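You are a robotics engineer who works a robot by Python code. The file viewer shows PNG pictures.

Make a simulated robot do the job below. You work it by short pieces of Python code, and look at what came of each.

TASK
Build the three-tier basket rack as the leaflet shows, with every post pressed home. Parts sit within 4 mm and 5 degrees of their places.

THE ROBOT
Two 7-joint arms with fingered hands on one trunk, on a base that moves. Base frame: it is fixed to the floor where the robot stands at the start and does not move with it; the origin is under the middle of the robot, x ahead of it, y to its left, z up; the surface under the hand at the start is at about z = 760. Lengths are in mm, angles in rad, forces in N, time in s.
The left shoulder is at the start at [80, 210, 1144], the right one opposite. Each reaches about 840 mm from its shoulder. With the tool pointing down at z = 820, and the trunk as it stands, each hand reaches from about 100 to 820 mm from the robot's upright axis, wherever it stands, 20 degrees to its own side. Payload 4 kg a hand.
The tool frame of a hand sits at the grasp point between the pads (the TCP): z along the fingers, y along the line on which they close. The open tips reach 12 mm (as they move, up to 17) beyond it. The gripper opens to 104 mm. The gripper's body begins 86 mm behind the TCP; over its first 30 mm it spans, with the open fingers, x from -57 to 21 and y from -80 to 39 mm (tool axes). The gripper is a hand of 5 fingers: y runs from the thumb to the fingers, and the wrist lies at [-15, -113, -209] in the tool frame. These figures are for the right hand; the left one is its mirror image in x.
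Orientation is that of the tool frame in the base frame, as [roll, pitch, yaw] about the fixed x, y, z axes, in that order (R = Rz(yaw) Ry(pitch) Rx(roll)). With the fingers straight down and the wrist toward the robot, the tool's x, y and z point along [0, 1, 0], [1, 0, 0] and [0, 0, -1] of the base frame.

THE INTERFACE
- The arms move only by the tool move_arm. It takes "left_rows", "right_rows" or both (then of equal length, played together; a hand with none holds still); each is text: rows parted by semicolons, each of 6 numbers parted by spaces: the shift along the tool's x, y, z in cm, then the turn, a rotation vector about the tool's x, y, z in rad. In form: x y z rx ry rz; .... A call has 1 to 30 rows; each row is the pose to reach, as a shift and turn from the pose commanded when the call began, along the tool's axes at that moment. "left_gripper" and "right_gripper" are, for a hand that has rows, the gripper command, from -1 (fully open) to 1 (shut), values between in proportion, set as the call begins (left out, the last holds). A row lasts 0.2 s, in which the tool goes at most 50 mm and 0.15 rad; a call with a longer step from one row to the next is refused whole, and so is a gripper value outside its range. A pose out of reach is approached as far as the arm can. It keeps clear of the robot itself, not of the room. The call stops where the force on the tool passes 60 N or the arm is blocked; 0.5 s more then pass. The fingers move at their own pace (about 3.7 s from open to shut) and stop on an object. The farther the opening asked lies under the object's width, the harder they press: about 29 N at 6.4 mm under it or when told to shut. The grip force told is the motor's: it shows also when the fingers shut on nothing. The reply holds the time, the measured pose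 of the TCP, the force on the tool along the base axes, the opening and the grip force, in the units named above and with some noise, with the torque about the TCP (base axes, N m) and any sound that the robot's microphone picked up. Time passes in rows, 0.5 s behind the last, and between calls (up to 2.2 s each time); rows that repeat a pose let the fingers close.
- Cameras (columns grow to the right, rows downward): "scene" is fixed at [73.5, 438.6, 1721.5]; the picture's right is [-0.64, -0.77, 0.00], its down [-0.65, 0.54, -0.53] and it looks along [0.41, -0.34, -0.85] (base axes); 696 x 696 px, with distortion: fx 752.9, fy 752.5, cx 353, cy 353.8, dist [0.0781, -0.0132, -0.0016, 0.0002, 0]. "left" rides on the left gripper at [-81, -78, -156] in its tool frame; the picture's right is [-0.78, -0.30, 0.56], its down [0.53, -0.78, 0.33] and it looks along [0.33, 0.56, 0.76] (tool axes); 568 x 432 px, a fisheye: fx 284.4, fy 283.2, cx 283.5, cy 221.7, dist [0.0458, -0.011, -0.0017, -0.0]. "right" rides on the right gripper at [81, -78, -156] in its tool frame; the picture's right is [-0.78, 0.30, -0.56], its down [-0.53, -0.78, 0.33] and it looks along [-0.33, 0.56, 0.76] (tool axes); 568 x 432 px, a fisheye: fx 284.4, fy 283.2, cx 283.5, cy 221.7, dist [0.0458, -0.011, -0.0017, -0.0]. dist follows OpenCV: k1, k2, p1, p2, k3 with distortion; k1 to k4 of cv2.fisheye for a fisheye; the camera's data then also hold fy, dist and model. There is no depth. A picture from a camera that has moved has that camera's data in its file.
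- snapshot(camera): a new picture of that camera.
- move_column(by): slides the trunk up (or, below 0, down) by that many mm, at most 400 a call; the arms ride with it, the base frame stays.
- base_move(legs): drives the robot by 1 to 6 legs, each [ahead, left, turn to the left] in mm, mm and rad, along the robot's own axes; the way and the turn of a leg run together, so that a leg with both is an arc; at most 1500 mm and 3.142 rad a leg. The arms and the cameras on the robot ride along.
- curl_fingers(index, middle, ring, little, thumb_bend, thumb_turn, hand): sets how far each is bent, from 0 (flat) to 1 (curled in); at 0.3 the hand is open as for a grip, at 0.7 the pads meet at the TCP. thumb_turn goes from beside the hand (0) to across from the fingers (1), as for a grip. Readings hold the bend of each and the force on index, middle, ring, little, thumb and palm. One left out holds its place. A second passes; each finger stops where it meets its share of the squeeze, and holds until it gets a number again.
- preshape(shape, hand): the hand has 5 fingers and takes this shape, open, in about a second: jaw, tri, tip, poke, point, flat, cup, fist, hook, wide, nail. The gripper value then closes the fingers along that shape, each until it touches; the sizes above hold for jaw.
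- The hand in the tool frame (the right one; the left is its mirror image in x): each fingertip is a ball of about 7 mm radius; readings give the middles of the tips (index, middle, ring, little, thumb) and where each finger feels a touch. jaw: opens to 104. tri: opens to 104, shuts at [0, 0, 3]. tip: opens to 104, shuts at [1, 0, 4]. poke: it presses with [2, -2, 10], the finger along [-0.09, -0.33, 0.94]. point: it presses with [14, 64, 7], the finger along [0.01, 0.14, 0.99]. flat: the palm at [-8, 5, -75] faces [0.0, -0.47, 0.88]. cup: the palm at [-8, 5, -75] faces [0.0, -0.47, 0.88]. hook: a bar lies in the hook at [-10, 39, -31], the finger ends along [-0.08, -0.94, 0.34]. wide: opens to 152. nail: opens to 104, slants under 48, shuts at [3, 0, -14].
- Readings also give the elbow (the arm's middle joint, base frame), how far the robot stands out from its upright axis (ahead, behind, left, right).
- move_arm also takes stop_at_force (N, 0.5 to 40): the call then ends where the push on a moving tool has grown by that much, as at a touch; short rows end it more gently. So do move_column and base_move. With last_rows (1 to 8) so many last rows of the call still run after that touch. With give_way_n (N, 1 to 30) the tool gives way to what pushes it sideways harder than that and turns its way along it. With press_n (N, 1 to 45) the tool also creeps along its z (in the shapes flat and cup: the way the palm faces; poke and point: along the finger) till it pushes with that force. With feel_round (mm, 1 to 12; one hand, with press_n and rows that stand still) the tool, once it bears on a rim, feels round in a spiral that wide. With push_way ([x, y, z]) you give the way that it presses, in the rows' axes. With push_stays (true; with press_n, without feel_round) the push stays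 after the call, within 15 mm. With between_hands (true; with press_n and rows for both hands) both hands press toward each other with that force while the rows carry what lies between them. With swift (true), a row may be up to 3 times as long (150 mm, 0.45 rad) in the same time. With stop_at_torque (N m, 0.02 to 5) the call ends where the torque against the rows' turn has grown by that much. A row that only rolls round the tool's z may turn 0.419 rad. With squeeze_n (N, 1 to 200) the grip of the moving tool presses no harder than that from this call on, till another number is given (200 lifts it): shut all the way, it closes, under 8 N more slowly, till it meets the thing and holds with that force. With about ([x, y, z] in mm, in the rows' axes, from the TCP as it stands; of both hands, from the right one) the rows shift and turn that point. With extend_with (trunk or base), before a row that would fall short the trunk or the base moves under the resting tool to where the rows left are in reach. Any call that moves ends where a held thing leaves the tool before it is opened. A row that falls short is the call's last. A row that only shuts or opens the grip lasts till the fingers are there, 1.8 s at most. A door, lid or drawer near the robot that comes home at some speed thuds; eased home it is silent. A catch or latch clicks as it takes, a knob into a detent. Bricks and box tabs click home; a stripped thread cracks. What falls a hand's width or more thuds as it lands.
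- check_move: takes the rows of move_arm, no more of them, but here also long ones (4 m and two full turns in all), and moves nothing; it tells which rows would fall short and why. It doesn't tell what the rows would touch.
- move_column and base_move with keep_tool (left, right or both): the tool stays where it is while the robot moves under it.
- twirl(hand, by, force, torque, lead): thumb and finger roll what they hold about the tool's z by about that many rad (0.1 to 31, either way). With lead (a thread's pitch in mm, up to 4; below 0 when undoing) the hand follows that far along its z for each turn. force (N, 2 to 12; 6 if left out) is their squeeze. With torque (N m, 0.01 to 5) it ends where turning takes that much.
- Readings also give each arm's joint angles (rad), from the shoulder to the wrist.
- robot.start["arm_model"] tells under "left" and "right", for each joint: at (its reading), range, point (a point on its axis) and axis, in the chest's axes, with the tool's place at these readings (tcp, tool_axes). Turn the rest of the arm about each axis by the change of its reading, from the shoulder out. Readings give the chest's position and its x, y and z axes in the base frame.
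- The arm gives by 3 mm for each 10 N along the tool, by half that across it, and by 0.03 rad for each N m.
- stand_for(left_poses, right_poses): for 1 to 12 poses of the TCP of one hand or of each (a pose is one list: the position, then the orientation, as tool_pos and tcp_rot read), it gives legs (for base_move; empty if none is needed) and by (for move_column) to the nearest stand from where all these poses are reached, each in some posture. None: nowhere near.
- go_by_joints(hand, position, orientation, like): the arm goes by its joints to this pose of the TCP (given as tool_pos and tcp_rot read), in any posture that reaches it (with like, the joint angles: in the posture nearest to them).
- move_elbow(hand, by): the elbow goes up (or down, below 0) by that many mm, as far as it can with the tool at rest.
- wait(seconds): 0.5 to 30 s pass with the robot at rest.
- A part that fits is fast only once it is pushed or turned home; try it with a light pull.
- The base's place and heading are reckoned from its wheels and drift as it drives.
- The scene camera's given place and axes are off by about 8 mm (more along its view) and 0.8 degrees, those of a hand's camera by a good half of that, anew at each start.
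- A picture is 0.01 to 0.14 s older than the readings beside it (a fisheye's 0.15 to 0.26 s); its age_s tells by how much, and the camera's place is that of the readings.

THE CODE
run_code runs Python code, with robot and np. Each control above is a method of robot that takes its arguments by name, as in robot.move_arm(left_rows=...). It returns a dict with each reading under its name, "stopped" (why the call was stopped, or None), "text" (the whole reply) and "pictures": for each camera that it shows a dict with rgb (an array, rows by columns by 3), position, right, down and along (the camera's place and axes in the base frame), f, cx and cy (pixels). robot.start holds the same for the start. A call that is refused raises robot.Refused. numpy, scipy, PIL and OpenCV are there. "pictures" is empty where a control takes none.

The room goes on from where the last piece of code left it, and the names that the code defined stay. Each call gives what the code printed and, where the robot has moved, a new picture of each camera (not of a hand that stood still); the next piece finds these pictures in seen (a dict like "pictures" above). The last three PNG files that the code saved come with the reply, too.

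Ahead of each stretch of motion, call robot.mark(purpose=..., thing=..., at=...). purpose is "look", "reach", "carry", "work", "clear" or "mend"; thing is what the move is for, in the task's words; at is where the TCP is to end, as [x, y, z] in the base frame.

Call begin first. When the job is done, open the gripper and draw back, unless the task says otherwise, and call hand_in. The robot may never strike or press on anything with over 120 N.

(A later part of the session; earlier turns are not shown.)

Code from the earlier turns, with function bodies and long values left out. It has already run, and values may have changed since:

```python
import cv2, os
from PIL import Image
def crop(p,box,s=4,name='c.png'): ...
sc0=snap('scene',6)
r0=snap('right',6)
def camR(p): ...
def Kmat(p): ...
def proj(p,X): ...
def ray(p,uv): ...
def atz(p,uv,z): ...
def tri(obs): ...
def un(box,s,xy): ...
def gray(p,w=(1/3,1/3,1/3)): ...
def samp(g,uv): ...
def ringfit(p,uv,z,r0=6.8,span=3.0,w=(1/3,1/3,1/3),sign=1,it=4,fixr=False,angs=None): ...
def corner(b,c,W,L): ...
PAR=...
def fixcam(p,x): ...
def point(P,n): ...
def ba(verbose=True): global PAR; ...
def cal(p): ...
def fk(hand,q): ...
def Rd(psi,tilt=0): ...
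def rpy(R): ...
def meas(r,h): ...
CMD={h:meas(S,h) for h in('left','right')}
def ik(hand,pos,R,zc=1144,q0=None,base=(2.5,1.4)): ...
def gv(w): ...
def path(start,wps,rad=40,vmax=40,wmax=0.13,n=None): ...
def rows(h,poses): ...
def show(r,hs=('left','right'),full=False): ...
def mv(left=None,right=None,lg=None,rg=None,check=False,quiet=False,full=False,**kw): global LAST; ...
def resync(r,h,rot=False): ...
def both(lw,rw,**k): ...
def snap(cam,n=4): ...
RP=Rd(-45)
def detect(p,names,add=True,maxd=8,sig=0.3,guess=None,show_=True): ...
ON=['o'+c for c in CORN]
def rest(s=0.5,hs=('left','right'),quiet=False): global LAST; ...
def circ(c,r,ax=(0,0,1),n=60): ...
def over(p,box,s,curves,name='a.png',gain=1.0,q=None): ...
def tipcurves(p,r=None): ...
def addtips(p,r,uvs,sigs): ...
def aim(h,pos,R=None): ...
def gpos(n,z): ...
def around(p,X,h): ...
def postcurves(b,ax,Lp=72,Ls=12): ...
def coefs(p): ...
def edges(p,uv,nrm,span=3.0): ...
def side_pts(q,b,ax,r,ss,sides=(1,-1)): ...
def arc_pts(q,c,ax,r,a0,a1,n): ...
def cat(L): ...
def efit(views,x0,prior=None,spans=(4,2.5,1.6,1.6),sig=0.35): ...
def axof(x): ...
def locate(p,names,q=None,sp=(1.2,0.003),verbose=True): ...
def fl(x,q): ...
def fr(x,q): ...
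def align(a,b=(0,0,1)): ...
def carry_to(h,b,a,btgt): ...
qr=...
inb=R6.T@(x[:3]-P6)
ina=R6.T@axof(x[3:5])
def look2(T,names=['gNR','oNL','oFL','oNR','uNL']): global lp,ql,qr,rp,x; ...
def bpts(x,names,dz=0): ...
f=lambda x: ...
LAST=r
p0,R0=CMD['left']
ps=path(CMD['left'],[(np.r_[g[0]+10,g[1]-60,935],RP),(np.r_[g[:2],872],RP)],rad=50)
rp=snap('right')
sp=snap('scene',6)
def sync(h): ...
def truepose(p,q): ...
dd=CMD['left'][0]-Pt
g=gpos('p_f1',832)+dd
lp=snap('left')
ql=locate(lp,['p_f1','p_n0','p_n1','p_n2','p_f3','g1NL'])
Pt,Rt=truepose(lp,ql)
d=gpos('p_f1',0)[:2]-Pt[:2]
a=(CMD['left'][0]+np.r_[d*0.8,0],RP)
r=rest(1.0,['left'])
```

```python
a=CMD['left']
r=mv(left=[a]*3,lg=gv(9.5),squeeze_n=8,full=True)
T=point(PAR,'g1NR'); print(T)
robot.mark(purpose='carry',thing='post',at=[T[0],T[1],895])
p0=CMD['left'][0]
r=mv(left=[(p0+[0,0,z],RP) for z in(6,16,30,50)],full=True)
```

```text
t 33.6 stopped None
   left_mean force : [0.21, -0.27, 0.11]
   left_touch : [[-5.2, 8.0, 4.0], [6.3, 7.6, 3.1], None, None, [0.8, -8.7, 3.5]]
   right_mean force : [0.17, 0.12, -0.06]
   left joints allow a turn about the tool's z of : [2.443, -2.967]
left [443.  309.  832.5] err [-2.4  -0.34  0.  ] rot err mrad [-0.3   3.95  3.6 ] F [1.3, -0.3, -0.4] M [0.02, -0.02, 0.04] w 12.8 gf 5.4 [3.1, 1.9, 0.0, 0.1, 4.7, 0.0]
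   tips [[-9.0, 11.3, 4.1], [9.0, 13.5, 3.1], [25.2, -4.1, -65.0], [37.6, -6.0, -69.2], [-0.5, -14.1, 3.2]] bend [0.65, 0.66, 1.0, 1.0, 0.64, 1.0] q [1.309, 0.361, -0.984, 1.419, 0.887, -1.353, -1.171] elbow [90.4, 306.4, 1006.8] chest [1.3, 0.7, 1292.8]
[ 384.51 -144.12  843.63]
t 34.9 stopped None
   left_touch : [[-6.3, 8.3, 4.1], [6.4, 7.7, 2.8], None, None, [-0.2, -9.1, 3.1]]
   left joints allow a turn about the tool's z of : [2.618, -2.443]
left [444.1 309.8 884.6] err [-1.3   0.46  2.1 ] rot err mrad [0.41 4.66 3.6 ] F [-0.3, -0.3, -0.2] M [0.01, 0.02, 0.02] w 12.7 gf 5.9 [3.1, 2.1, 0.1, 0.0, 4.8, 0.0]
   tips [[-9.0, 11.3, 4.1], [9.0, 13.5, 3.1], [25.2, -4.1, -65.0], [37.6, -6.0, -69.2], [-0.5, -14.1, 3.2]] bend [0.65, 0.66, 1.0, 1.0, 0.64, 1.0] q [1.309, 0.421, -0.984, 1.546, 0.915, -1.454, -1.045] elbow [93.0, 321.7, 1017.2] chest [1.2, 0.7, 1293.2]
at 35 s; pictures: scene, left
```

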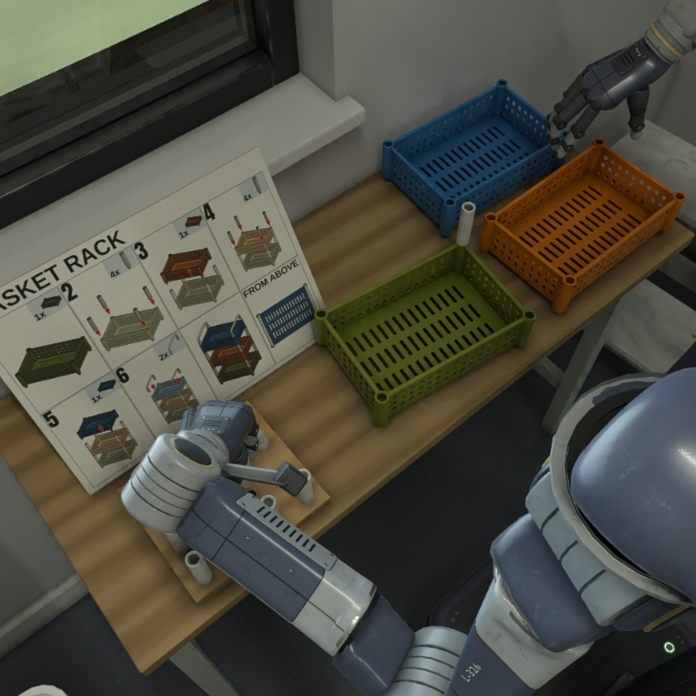

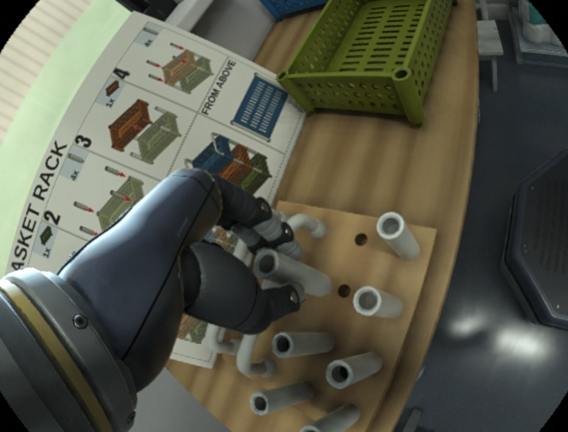

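```python
LP_,LS_,RS_=72.2,13.5,5.6
def fL(x,q):
    b=x[:3]; a=axof(x[3:5])
    return cat([side_pts(q,b,a,10,np.arange(1,27,2.)),side_pts(q,b,a,10,np.arange(60,71,2.),sides=(-1,)),arc_pts(q,b,a,10,40,90,6),arc_pts(q,b,a,10,-90,-40,6),arc_pts(q,b-a*LS_,a,RS_,-50,50,8),arc_pts(q,b+a*LP_,a,6,-180,168,30)])
def fO(x,q):
    b=x[:3]; a=axof(x[3:5])
    return cat([side_pts(q,b,a,10,np.arange(1,34,2.)),arc_pts(q,b,a,10,-90,-50,4),arc_pts(q,b,a,10,50,90,4),arc_pts(q,b-a*LS_,a,RS_,-70,70,8)])
def measure_post(T,lnames,rnames,use=('right',),zsh=51,pic=True):
    global lp,rp,sp,ql,qr,inb,ina
    lp=snap('left',5); rp=snap('right',5); sp=snap('scene',5)
    ql=locate(lp,lnames); qr=locate(rp,rnames); qs=cal(sp)
    Pt,Rt=truepose(lp,ql)
    b=Pt+Rt@[0.1,0.4,zsh]; a=-Rt[:,2]
    def prior(x):
        a=axof(x[3:5]); c=Rt.T@(x[:3]+a*(zsh-3.5)-Pt)
        return np.r_[(c-[0.1,0.4,3.5])/[0.8,0.8,1.5],x[3:5]/0.08]
    V=[(lp,ql,fL)]+([(rp,qr,fO)] if 'right' in use else [])+([(sp,qs,fO)] if 'scene' in use else [])
    x1,sd1,q1=efit(V[:1],np.r_[b,a[:2]/a[2]],prior)
    print('left only: tip-T',x1[:3]-axof(x1[3:5])*LS_-T,'tilt mrad',x1[3:5]*1e3,'sd',sd1[:3],q1)
    x,sd,qq=efit(V,x1,prior,spans=(3,2,1.5))
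    d=x[:3]-axof(x[3:5])*LS_-T
    print('all: tip-T',d,'tilt mrad',x[3:5]*1e3,'sd',sd[:3],qq,'in tool',Rt.T@(x[:3]-Pt),Rt.T@(x[:3]+axof(x[3:5])*LP_-Pt))
    P,R=meas(LAST,'left'); inb=R.T@(x[:3]-P); ina=R.T@axof(x[3:5])
    if pic:
        c=T+[0,0,40]; ims=[]
        for p,q,f,h,s in[(lp,ql,fL,60,5),(rp,qr,fO,50,6),(sp,qs,fO,37.5,8)]:
            u=proj(q,c)[0]; H,W=p['rgb'].shape[:2]; u=np.clip(u,h,[W-h,H-h]); x0,y0=int(u[0]-h),int(u[1]-h)
            ims.append(over(p,(x0,y0,x0+2*h,y0+2*h),s,[f(x,q)[0],circ(T,10,n=24)],None,1.6,q=q))
        Image.fromarray(np.hstack(ims)).save('a.png')
    return x,d
p0=CMD['left'][0]
ps=path(CMD['left'],[(np.r_[p0[:2],948],RP),(np.r_[T[:2],948],RP),(np.r_[T[:2]+[2,0],918],RP)],rad=30)
r=mv(left=ps,full=True); rest(0.5,quiet=True)
x,d=measure_post(T,['oNL','oFL','oNR','uNL'],ON+['uNR'],use=('right',))
```

```text
t 38.6 stopped None
   left_touch : [[-5.9, 6.9, 3.8], [7.0, 6.4, 3.1], None, None, [-0.4, -8.9, 3.4]]
   left joints allow a turn about the tool's z of : [2.793, -1.571]
left [ 386.8 -143.4  919.4] err [0.29 0.72 1.4 ] rot err mrad [-1.    1.83  6.6 ] F [0.3, -0.7, -0.5] M [0.0, -0.01, 0.01] w 13.5 gf 5.1 [3.3, 1.6, 0.0, 0.0, 5.2, 0.1]
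   tips [[-9.0, 11.3, 4.1], [8.4, 11.6, 2.7], [24.6, -4.3, -64.7], [36.8, -6.1, -70.2], [-0.5, -14.1, 3.2]] bend [0.66, 0.67, 1.0, 1.0, 0.64, 1.0] q [-0.033, 0.567, -1.14, 1.611, 0.237, -1.253, 0.483] elbow [232.0, 221.8, 1034.6] chest [3.8, -2.7, 1293.0]
left located on ['oNL', 'oFL', 'oNR'] shift [ 0.76 -1.61  0.09] mrad [ 1.36  0.7  -0.08] res 0.15
right located on ['oNL', 'oFL', 'oFR', 'oNR', 'uNR'] shift [-0.4  -0.89  0.14] mrad [-1.25 -0.62 -1.86] res 0.15
left only: tip-T [ 1.13  1.81 10.58] tilt mrad [ -0.46 -23.16] sd [0.33 0.06 0.61] (np.float64(0.10061181309780073), np.float64(0.9651162790697675), 86)
all: tip-T [1.68 1.86 9.71] tilt mrad [  1.69 -23.55] sd [0.07 0.06 0.16] (np.float64(0.1045601182972563), np.float64(0.9852941176470589), 136) in tool [ 1.13 -1.31 53.32] [ -0.35  -0.02 -18.85]
at 39 s; pictures: scene, left, a.png
```

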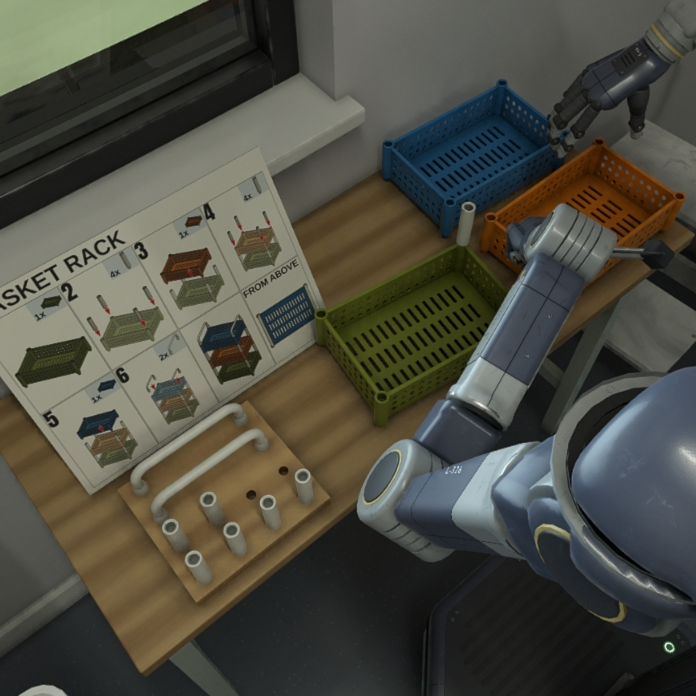

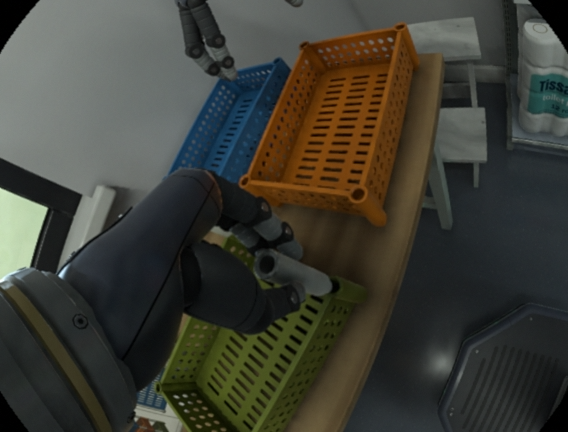

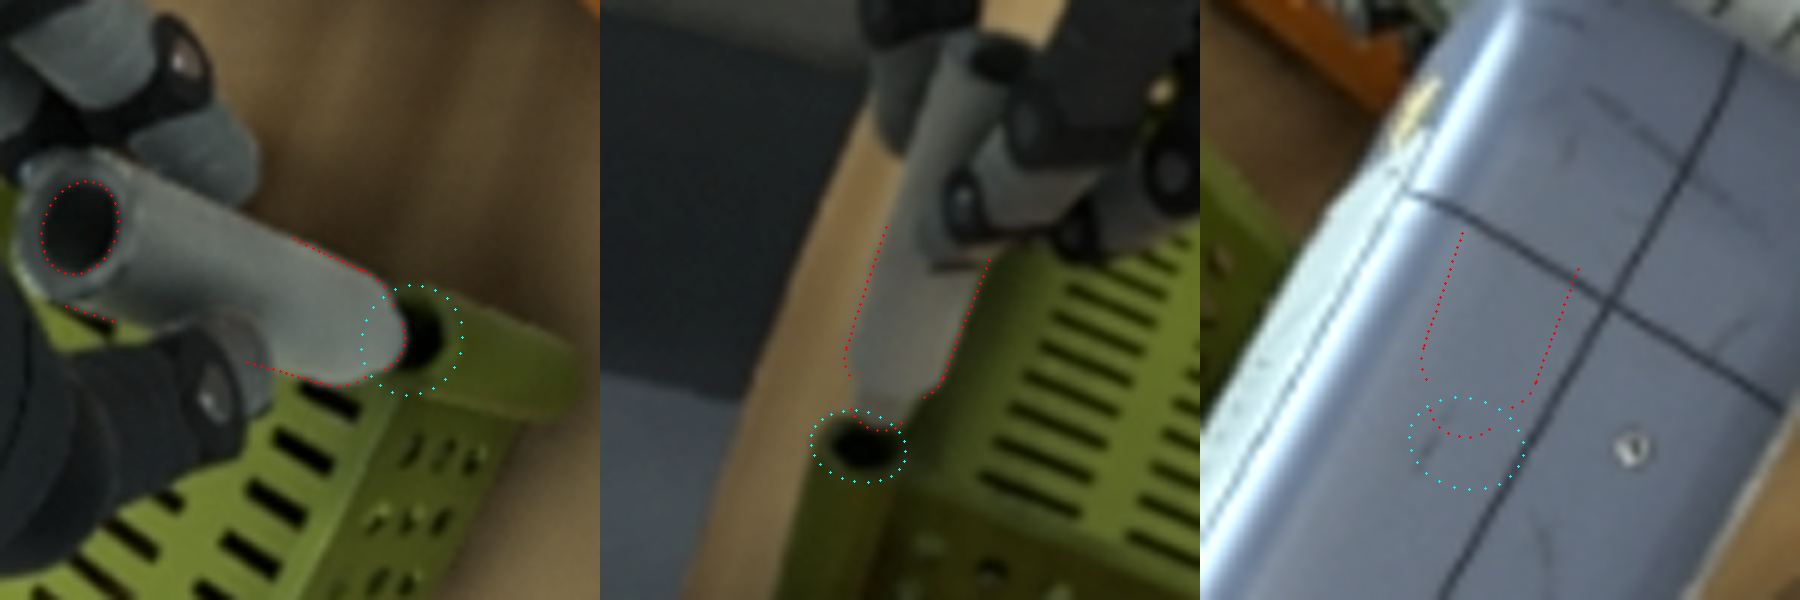

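```python
def insert(x,d,F=7,extra=6,dxy=(0,0)):
    sync('left'); p0,R0=CMD['left']; a=axof(x[3:5]); tip=x[:3]-a*LS_; dR=align(a)
    p1=tip+dR@(p0-tip)-np.r_[d[:2]-np.array(dxy),0]; R1=dR@R0
    zh=p1[2]-d[2]-LS_
    robot.mark(purpose='work',thing='post',at=[p1[0],p1[1],zh])
    zs=np.r_[np.arange(p1[2]-4,zh-extra+1,-3),zh-extra]
    r=mv(left=[(np.r_[p1[:2],z],R1) for z in zs],stop_at_force=F,quiet=True)
    if not r['stopped']: show(r,['left'])
    print('z above home',r['left_tool_pos'][2]-zh,'heard',r.get('heard'))
    return r
def view(T,h=40,gain=1.6,curves=None,name='a.png'):
    global lp,rp,sp
    lp=snap('left',4); rp=snap('right',4); sp=snap('scene',4); ims=[]
    for p,hh,s in[(lp,60,5),(rp,50,6),(sp,37.5,8)]:
        q=cal(p); u=proj(q,T+[0,0,h])[0]; H,W=p['rgb'].shape[:2]; u=np.clip(u,hh,[W-hh,H-hh]); x0,y0=int(u[0]-hh),int(u[1]-hh)
        ims.append(over(p,(x0,y0,x0+2*hh,y0+2*hh),s,[circ(T,10,n=24),circ(T+[0,0,LP_],10,n=24)] if curves is None else curves,None,gain,q=q))
    Image.fromarray(np.hstack(ims)).save(name)
r=insert(x,d,dxy=(0.6,0)); view(T)
```

```text
t 41.8 stopped stopped in row 10 (left hand): the force on the tool changed by as much as was asked; the commanded pose now lies on the row's line, as far along as the tool got
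   left_touch : [[-6.3, 7.2, 4.1], [6.8, 7.8, 3.0], None, None, [1.1, -9.1, 2.8]]
   left joints allow a turn about the tool's z of : [2.618, -2.793]
   heard : snap
   stopped in row 10 (left hand) : the force on the tool changed by as much as was asked; the commanded pose now lies on the row's line, as far along as the tool got
left [ 384.7 -143.9  896. ] err [ 0.1  -1.41  5.13] rot err mrad [-4.84 -5.64 -0.65] F [0.3, 0.4, 1.0] M [-0.01, -0.03, 0.01] w 11.3 gf 8.1 [4.0, 3.4, 0.0, 0.0, 6.8, 0.1]
z above home -0.8713468629657655 heard snap
at 42 s; pictures: scene, left, a.png
```

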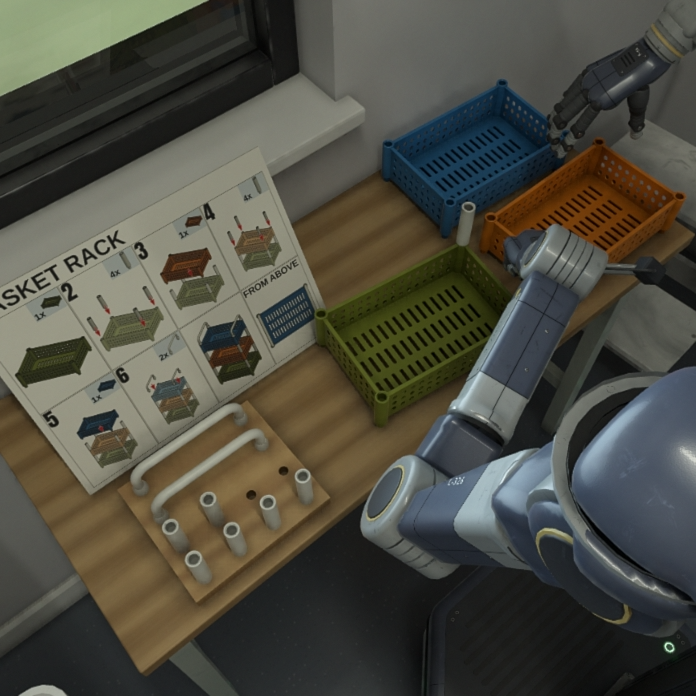

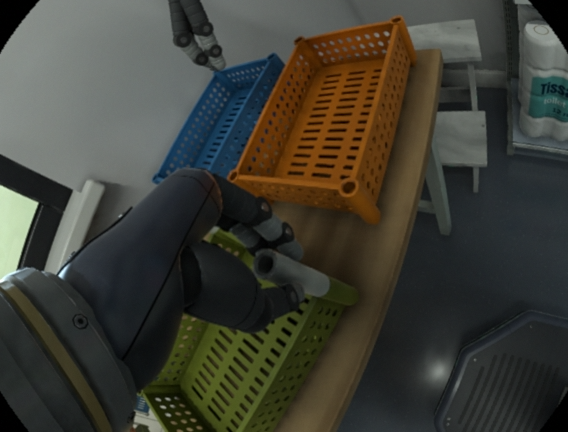

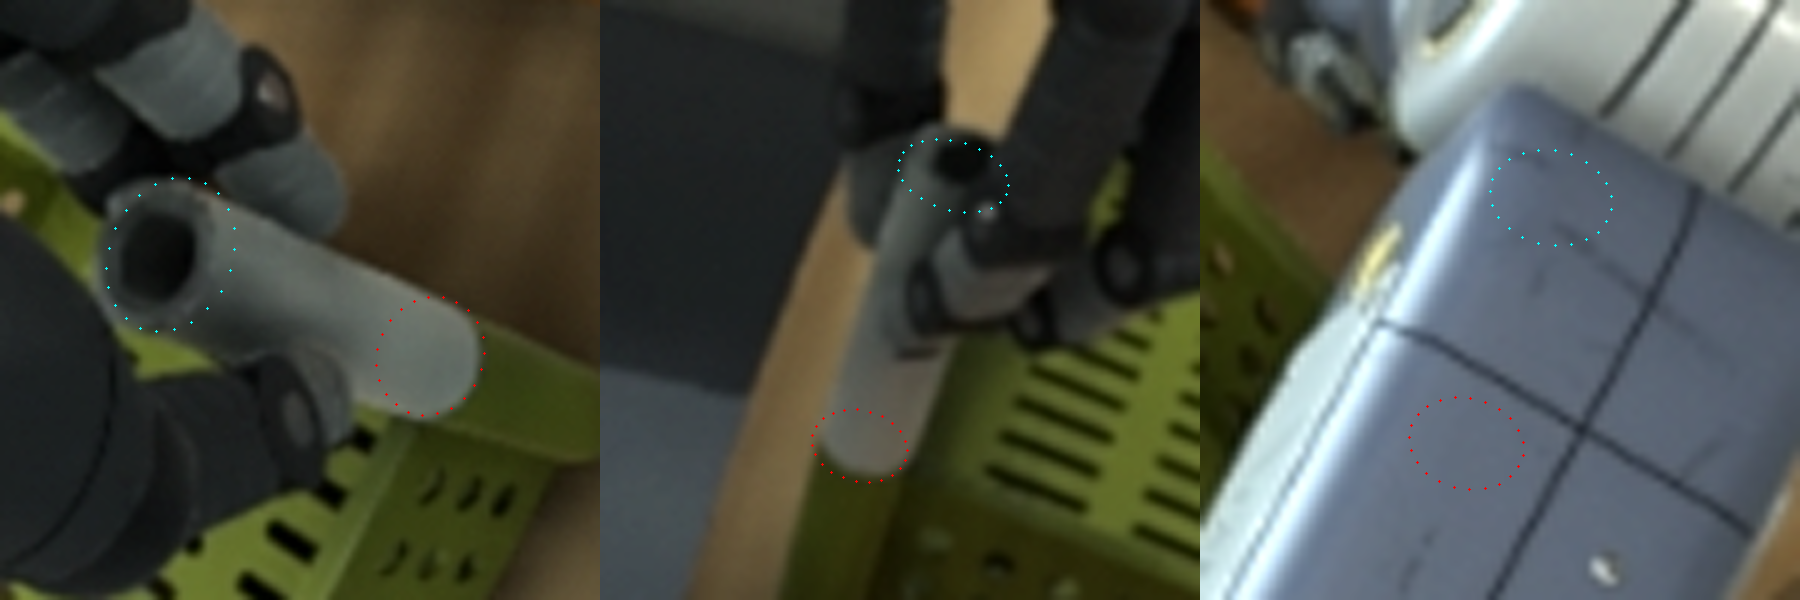

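```python
def shift_of(pa,pb,X,h=14):
    """image shift of a patch round X between two pictures, and the shift 1 mm of lift would give"""
    q=cal(pa); u=proj(q,X)[0]; x0,y0=int(u[0])-h,int(u[1])-h
    A=gray(pa).astype(np.float32); B=gray(pb).astype(np.float32)
    if x0<0 or y0<0: return None
    Wm=np.array([[1,0,x0],[0,1,y0]],np.float32)
    try: cc,Wm=cv2.findTransformECC(A[y0:y0+2*h,x0:x0+2*h].copy(),B,Wm,cv2.MOTION_TRANSLATION,(3,60,1e-5),None,3)
    except cv2.error: return None
    dv=Wm[:,2]-[x0,y0]; g=proj(q,np.array(X)+[0,0,1])[0]-u
    return np.round(dv,2),round(float(dv@g/(g@g)),1),round(cc,2)
def pull(T,up=4):
    ra=snap('right',5); la=snap('left',5); sa=snap('scene',5)
    p0,R0=CMD['left']
    robot.mark(purpose='work',thing='post',at=(p0+[0,0,up]).tolist())
    r=mv(left=[(p0+[0,0,up/2],R0)]+[(p0+[0,0,up],R0)]*5,quiet=True)
    print('rose',r['left_tool_pos'][2]-p0[2],'mean F',r['left_mean force'],'w',r['left_width'],r['left_finger forces'],r.get('heard'))
    rb=snap('right',5); lb=snap('left',5); sb=snap('scene',5)
    ims=[]
    for a,b,hh,s in[(la,lb,40,7),(ra,rb,40,7),(sa,sb,40,7)]:
        u=proj(cal(a),T)[0]; H,W=a['rgb'].shape[:2]; u=np.clip(u,hh,[W-hh,H-hh]); x0,y0=int(u[0]-hh),int(u[1]-hh)
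        ims.append(np.vstack([over(p,(x0,y0,x0+2*hh,y0+2*hh),s,[circ(T,10,n=24)],None,1.7,q=cal(a)) for p in(a,b)]))
    Image.fromarray(np.hstack(ims)).save('b.png')
    print('basket corner vs hand (0 = came along)',shift_of(la,lb,T-[0,0,38],12))
    print('basket corner in right cam',shift_of(ra,rb,T-[0,0,35]))
    return p0,R0
home=pull(T)
```

```text
rose 2.7999999999999545 mean F [0.16, 0.31, -1.39] w 13.3 [2.4, 1.7, 0.0, 0.1, 4.2, 0.0] None
basket corner vs hand (0 = came along) (array([0.56, 0.14]), -1.3, 0.99)
basket corner in right cam (array([-0.52, -1.77]), 3.1, 1.0)
at 43 s; pictures: scene, b.png
```

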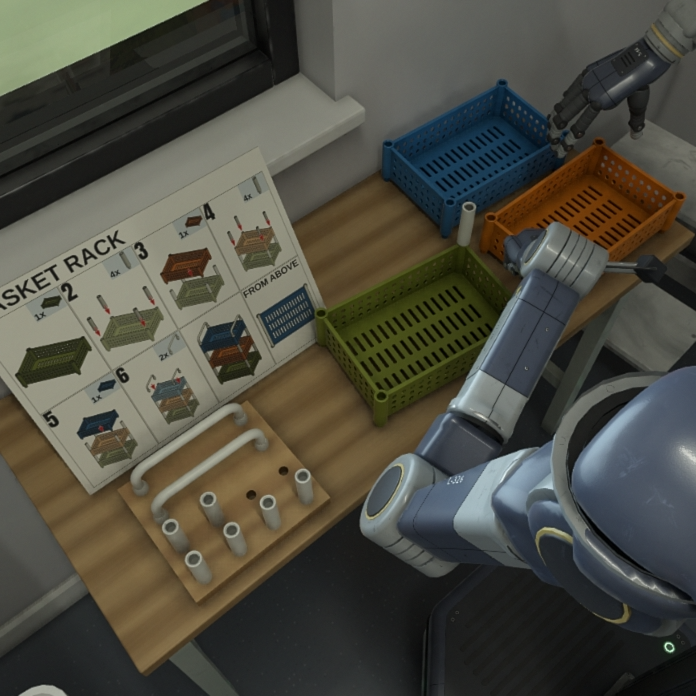

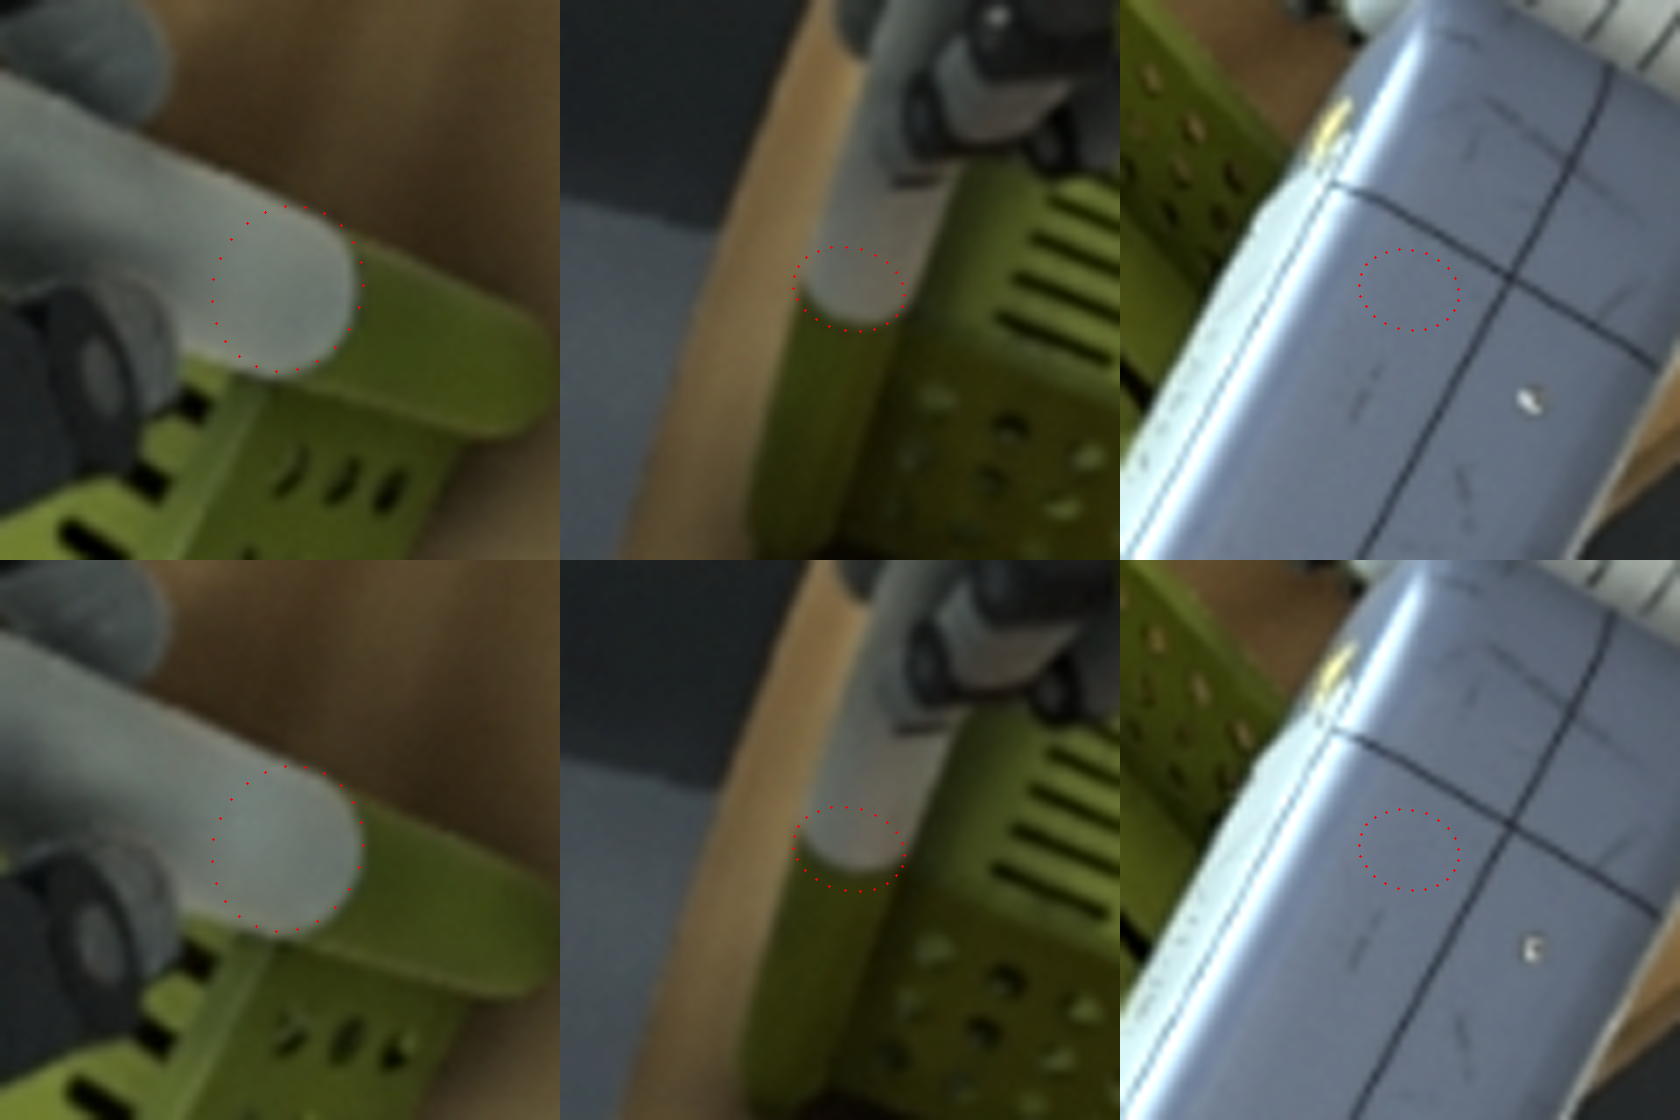

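```python
def let_go(home):
    robot.mark(purpose='clear',thing='post',at=(home[0]+[0,0,50]).tolist())
    mv(left=[home],quiet=True)
    mv(left=[home]*2,lg=gv(42),quiet=True)
def fetch(n,names):
    global lp,ql
    g=gpos(n,833)+[0.5,0,0]; sync('left'); p0=CMD['left'][0]
    robot.mark(purpose='reach',thing='post',at=g.tolist())
    zt=p0[2]+58
    wps=[(np.r_[p0[:2],zt],RP)]
    if zt>1000: wps.append((np.r_[g[0],190,zt],RP))
    wps+=[(np.r_[g[:2],min(zt-20,960)],RP),(g,RP)]
    r=mv(left=path(CMD['left'],wps,rad=25),quiet=True); rest(0.5,quiet=True)
    assert not r['stopped']
    lp=snap('left'); ql=locate(lp,[n]+names); Pt,Rt=truepose(lp,ql)
    d=gpos(n,0)[:2]-Pt[:2]; print('centre by',d,'z',Pt[2])
    assert np.linalg.norm(d)<6
    a=(CMD['left'][0]+np.r_[d*0.85,0],RP)
    r=mv(left=[a]*6,lg=gv(9.5),squeeze_n=8,quiet=True)
    print('grip',r['left_width'],r['left_finger forces'],r.get('left_touch'))
    return r
def bring(T,via=None):
    sync('left'); p0=CMD['left'][0]; zt=max(948,T[2]+104)
    robot.mark(purpose='carry',thing='post',at=[T[0],T[1],T[2]+53])
    ps=[(p0+[0,0,z],RP) for z in(6,18)]
    wps=[(np.r_[p0[:2],948],RP)]+[(np.array(v,float),RP) for v in(via or [])]+[(np.r_[T[:2],zt],RP),(np.r_[T[:2],T[2]+75],RP)]
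    ps+=path(ps[-1],wps,rad=30)
    r=mv(left=ps,quiet=True); rest(0.5,quiet=True)
    print('grip',r['left_width'],r['left_finger forces'],r.get('left_touch'))
def rebase(key,cs,p,z=None):
    """refit a basket's place on rings seen in one picture"""
    o=detect(p,[key+c for c in cs],add=False,show_=False); q=cal(p); print({k:(atz(q,v,point(PAR,k)[2])-point(PAR,k))[:2] for k,v in o.items()})
let_go(home)
r=fetch('p_f2',['p_n0','p_n1','p_n2','p_n3'])
sp=snap('scene',6); rebase('g1',['FL','NL'],sp)
```

```text
left located on ['p_f2', 'p_n0', 'p_n1', 'p_n2'] shift [ 0.29 -0.69 -0.09] mrad [0.36 1.58 1.28] res 0.54
centre by [-2.04 -0.69] z 835.3772841646976
grip 13.4 [3.6, 2.4, 0.0, 0.0, 6.5, 0.1] [[-6.1, 7.2, 4.7], [5.4, 7.9, 4.2], None, None, [0.4, -9.2, 2.2]]
{'g1FL': array([-0.06, -0.33]), 'g1NL': array([ 0.46, -0.18])}
at 52 s; pictures: scene, left
```

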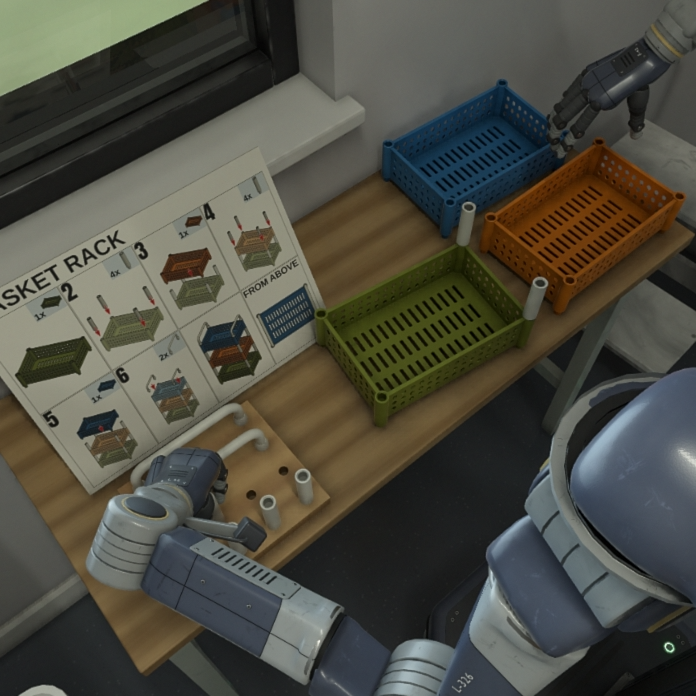

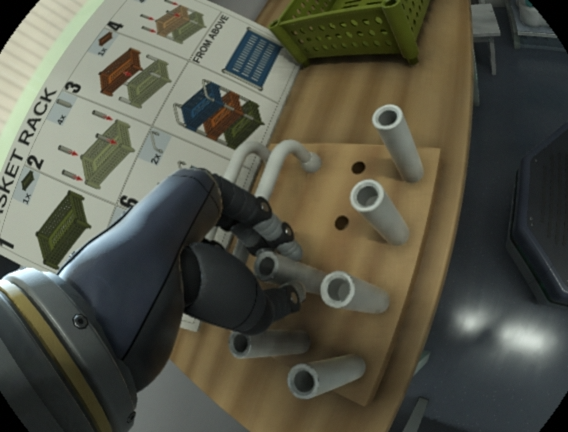

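```python
TR,e=tri([(cal(sc0),np.array([259,148.])),(cal(r0),np.array([312,69.]))]); BL=atz(cal(sp),(91,493),761); BR=atz(cal(r0),(185,233),761)
print(TR,e,BL,BR)
T=point(PAR,'g1FL')
xl=BR[0]+(TR[0]-BR[0])*(895-761)/(TR[2]-761); print('leaflet x at finger height',xl,T)
assert xl-T[0]>65
bring(T)
x,d=measure_post(T,['g1NL','uNL','oFL','oNL','uFL'],ON+['uNR'],use=(),zsh=55)
```

```text
[ 731.09   53.14 1026.19] [array([-0. ,  0.1]), array([ 0.1, -0. ])] [590.15 469.96 761.  ] [591.36  50.9  761.  ]
leaflet x at finger height 661.9667929665916 [576.6   82.4  843.63]
grip 13.3 [3.6, 2.2, 0.1, 0.0, 6.5, 0.1] [[-6.0, 7.0, 4.5], [6.0, 8.5, 3.9], None, None, [-0.1, -9.2, 2.9]]
left located on ['uNL', 'oNL'] shift [ 0.38  0.03 -0.28] mrad [-0.45 -1.1   0.16] res 0.03
right located on ['oNL', 'oFL', 'oFR', 'oNR', 'uNR'] shift [-0.35  0.06 -0.01] mrad [ 0.39 -0.56 -0.5 ] res 0.15
left only: tip-T [-4.84  1.07  8.02] tilt mrad [28.25 10.59] sd [0.34 0.06 0.63] (np.float64(0.19602965353450158), np.float64(0.9655172413793104), 87)
all: tip-T [-4.79  1.07  7.94] tilt mrad [28.44 10.56] sd [0.34 0.06 0.62] (np.float64(0.19179342055814091), np.float64(0.9770114942528736), 87) in tool [-1.95 -1.05 53.85] [  0.2    0.28 -18.3 ]
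at 56 s; pictures: scene, left, a.png
```

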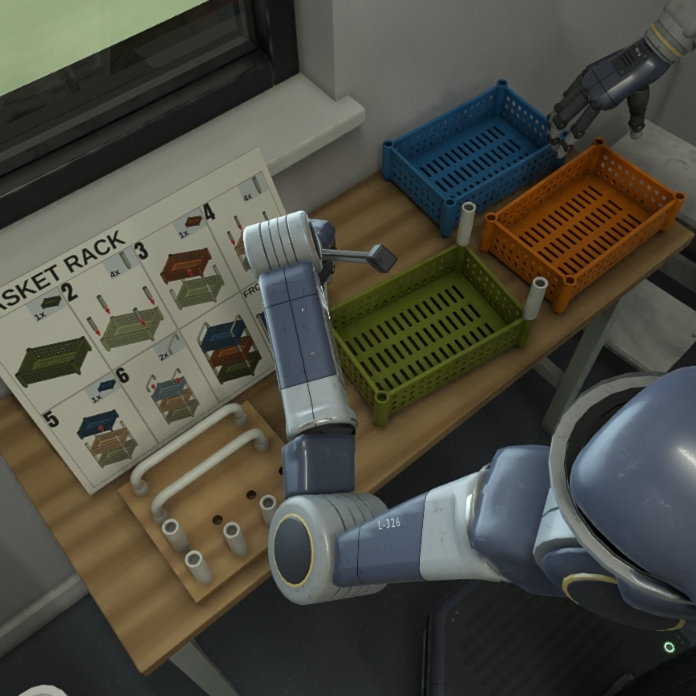

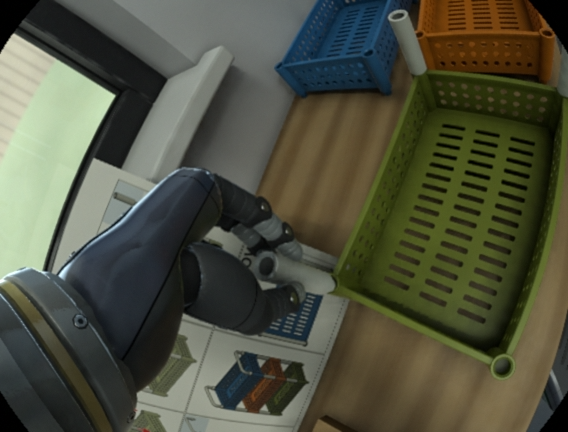

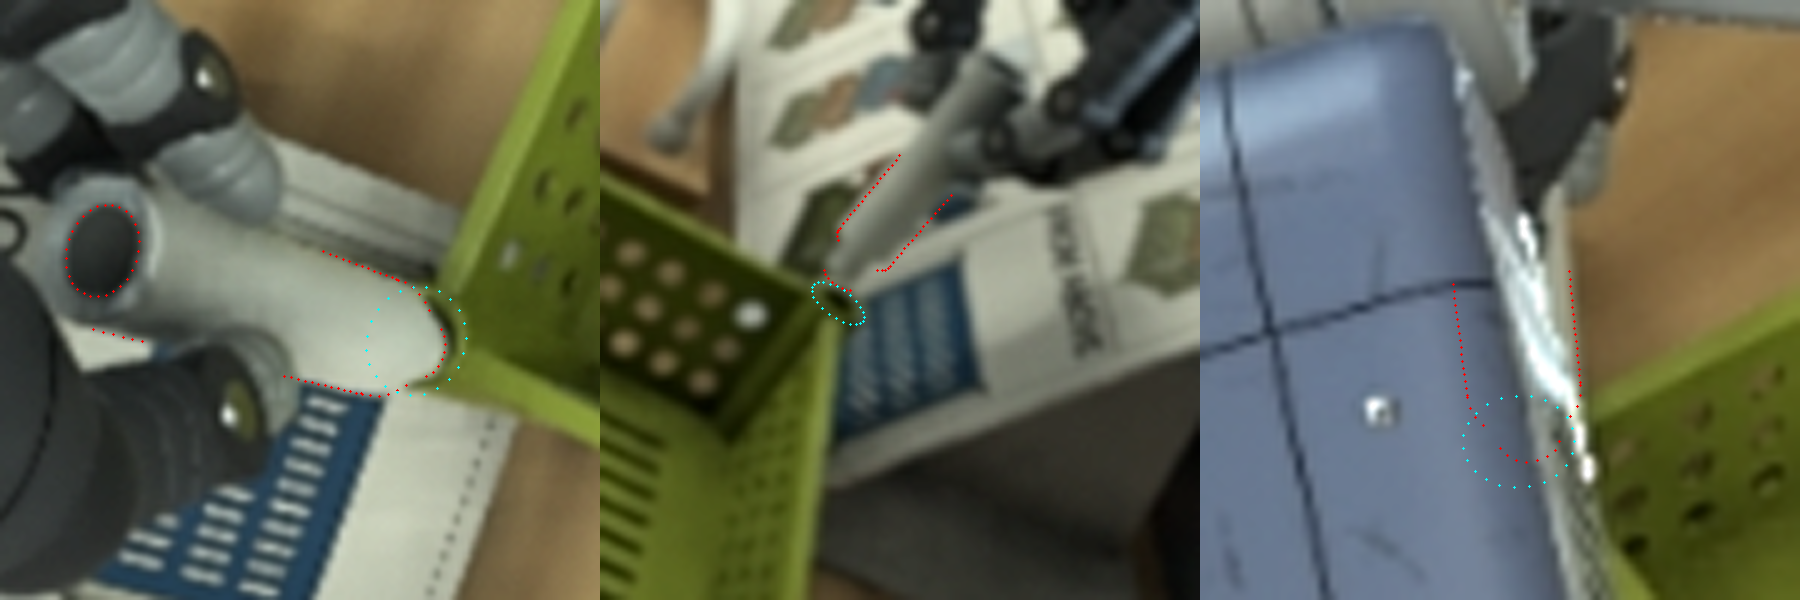

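```python
r=insert(x,d,dxy=(-0.3,0))
if r.get('heard')=='snap': home=pull(T)
else: view(T)
```

```text
t 58.0 stopped stopped in row 9 (left hand): the force on the tool changed by as much as was asked; the commanded pose now lies on the row's line, as far along as the tool got
   left_touch : [[-6.0, 7.1, 3.7], [6.3, 8.2, 4.1], None, None, [-0.6, -9.4, 2.3]]
   left joints allow a turn about the tool's z of : [1.396, -2.618]
   heard : snap
   stopped in row 9 (left hand) : the force on the tool changed by as much as was asked; the commanded pose now lies on the row's line, as far along as the tool got
left [577.6  81.  897.5] err [ 1.53 -1.42  5.82] rot err mrad [-1.44 -4.82 -0.32] F [-0.2, -1.5, 2.7] M [0.0, 0.03, 0.0] w 13.4 gf 7.8 [5.1, 2.8, 0.0, 0.2, 7.0, 0.0]
z above home -0.18461211655119314 heard snap
rose 3.8118550198669254 mean F [-0.12, -0.45, -1.02] w 12.8 [4.4, 2.7, 0.1, 0.0, 6.8, 0.0] None
basket corner vs hand (0 = came along) (array([-0.64,  0.41]), 1.1, 1.0)
basket corner in right cam (array([ 0.6, -0.6]), 2.0, 0.97)
at 59 s; pictures: scene, left, b.png
```

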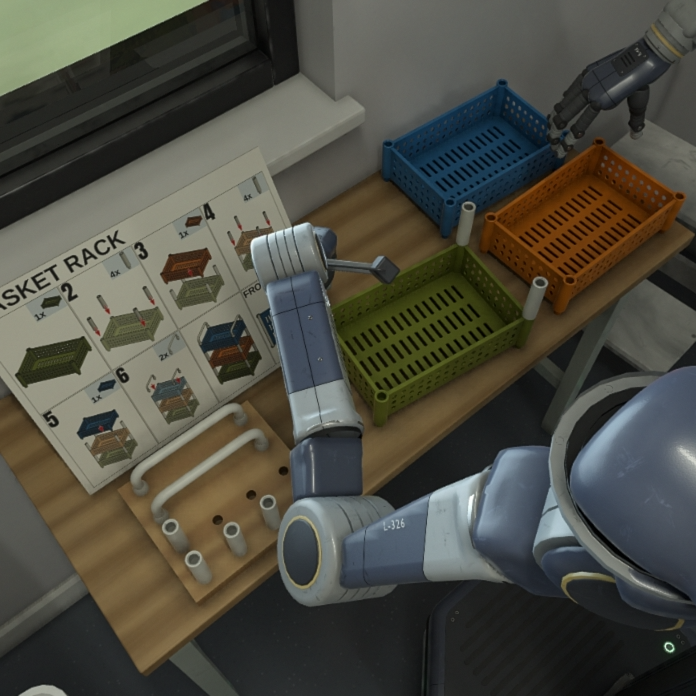

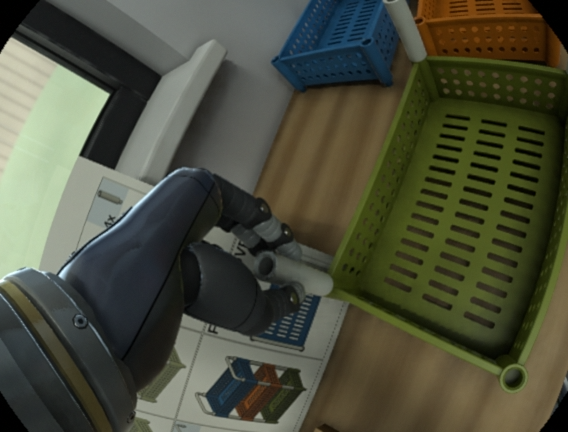

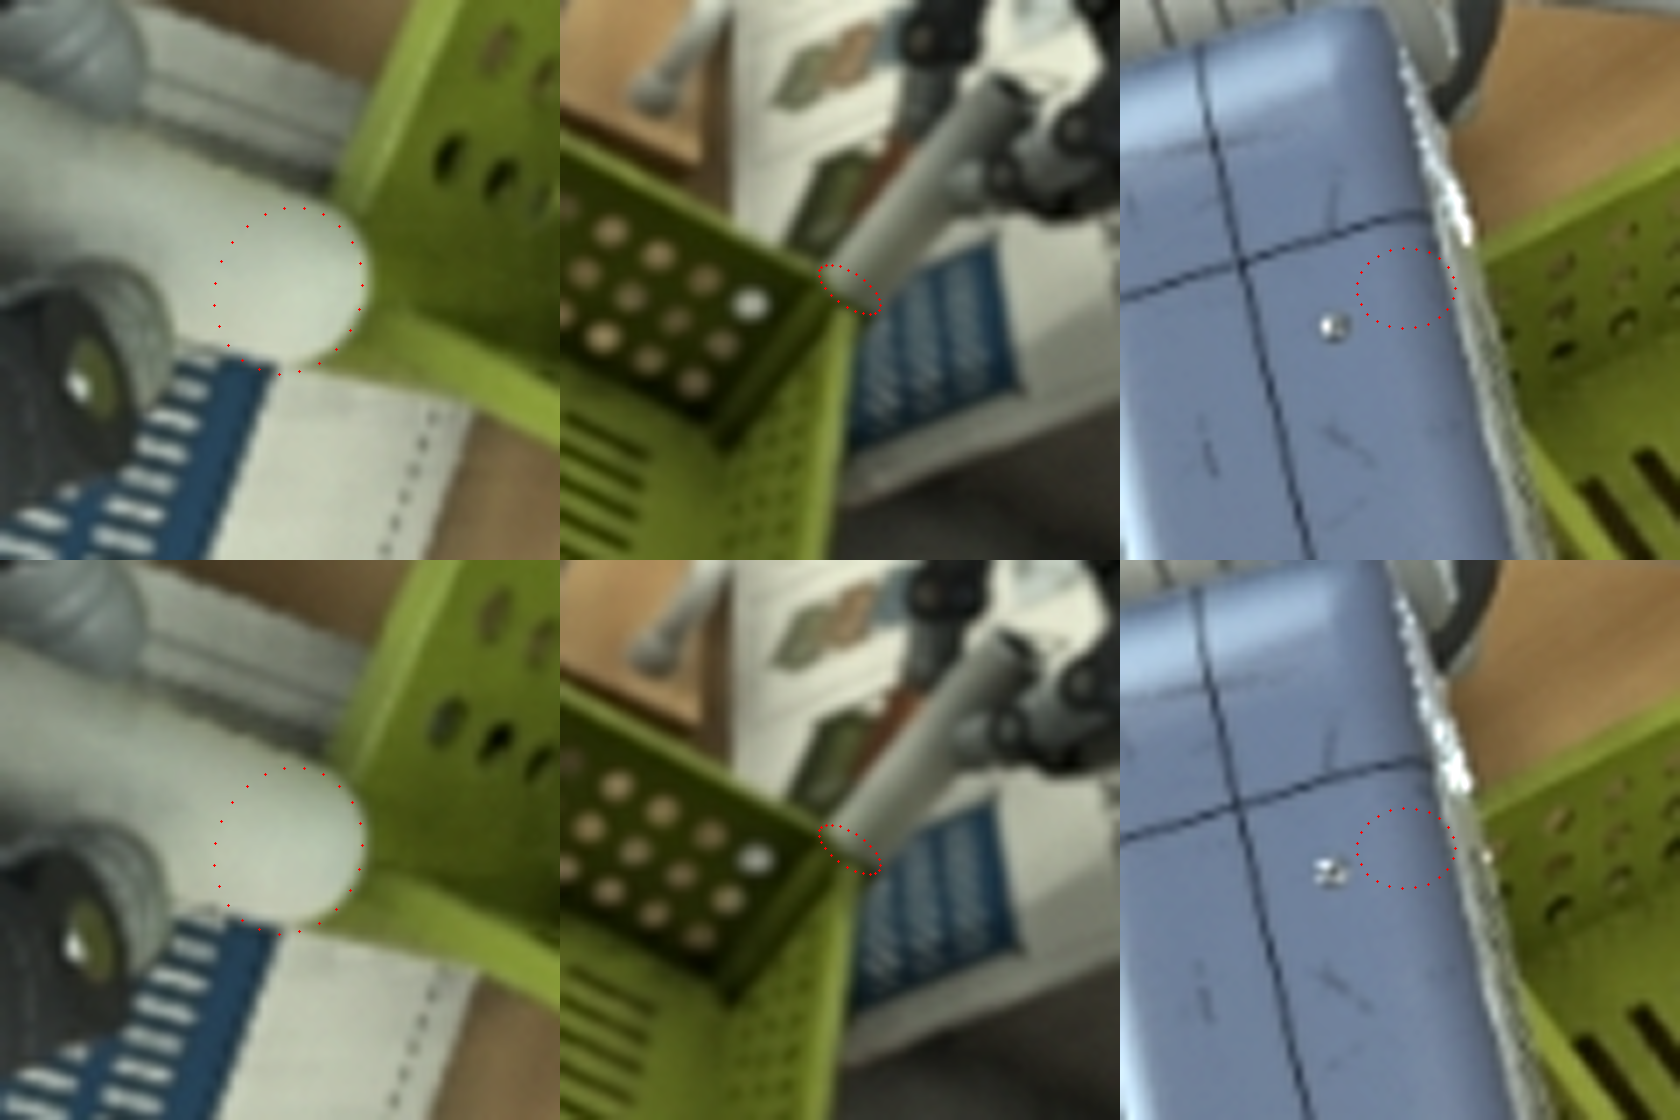

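```python
let_go(home)
r=fetch('p_f3',['p_n0','p_n1','p_n2','p_n3'])
sp=snap('scene',6)
o=detect(sp,['g1NL'],add=False); T=atz(cal(sp),o['g1NL'],PAR['zb'][0]); print(T,point(PAR,'g1NL'))
assert 11<r['left_width']<15.5
bring(T)
x,d=measure_post(T,['uNL','oFL','oNL','uFL'],ON+['uNR'],use=(),zsh=54)
```

```text
left located on ['p_f3', 'p_n0', 'p_n1', 'p_n2', 'p_n3'] shift [-0.3  -0.03  0.24] mrad [-0.49  0.68  0.71] res 0.36
centre by [2.52 1.21] z 831.560782103018
grip 15.3 [2.8, 1.8, 0.1, 0.0, 4.5, 0.0] [[-5.6, 8.5, 4.3], [5.7, 8.7, 3.2], None, None, [-0.2, -8.5, 2.8]]
g1NL scene [380.71 396.77] d [-0.55 -0.18] r 6.15 rms 0.22 in 1.00 xy [418.76 104.26] OK
[418.76 104.26 843.63] [418.08 103.86 843.63]
grip 14.5 [3.4, 3.1, 0.0, 0.0, 6.2, 0.0] [[-5.8, 9.5, 4.3], [5.9, 8.8, 2.9], None, None, [-0.3, -7.7, 2.9]]
right located on ['oNL', 'oFL', 'oFR', 'oNR', 'uNR'] shift [-0.28  0.2   0.02] mrad [ 0.16 -0.53 -0.73] res 0.18
left only: tip-T [2.7  0.51 7.96] tilt mrad [ -4.27 -59.39] sd [0.37 0.06 0.7 ] (np.float64(0.100831039600146), np.float64(0.8941176470588236), 85)
all: tip-T [3.1  0.6  7.08] tilt mrad [ -0.32 -62.99] sd [0.38 0.06 0.72] (np.float64(0.10877842594737032), np.float64(0.8837209302325582), 86) in tool [ 1.83 -0.42 52.42] [ -1.34   2.43 -19.65]
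at 71 s; pictures: scene, left, a.png
```

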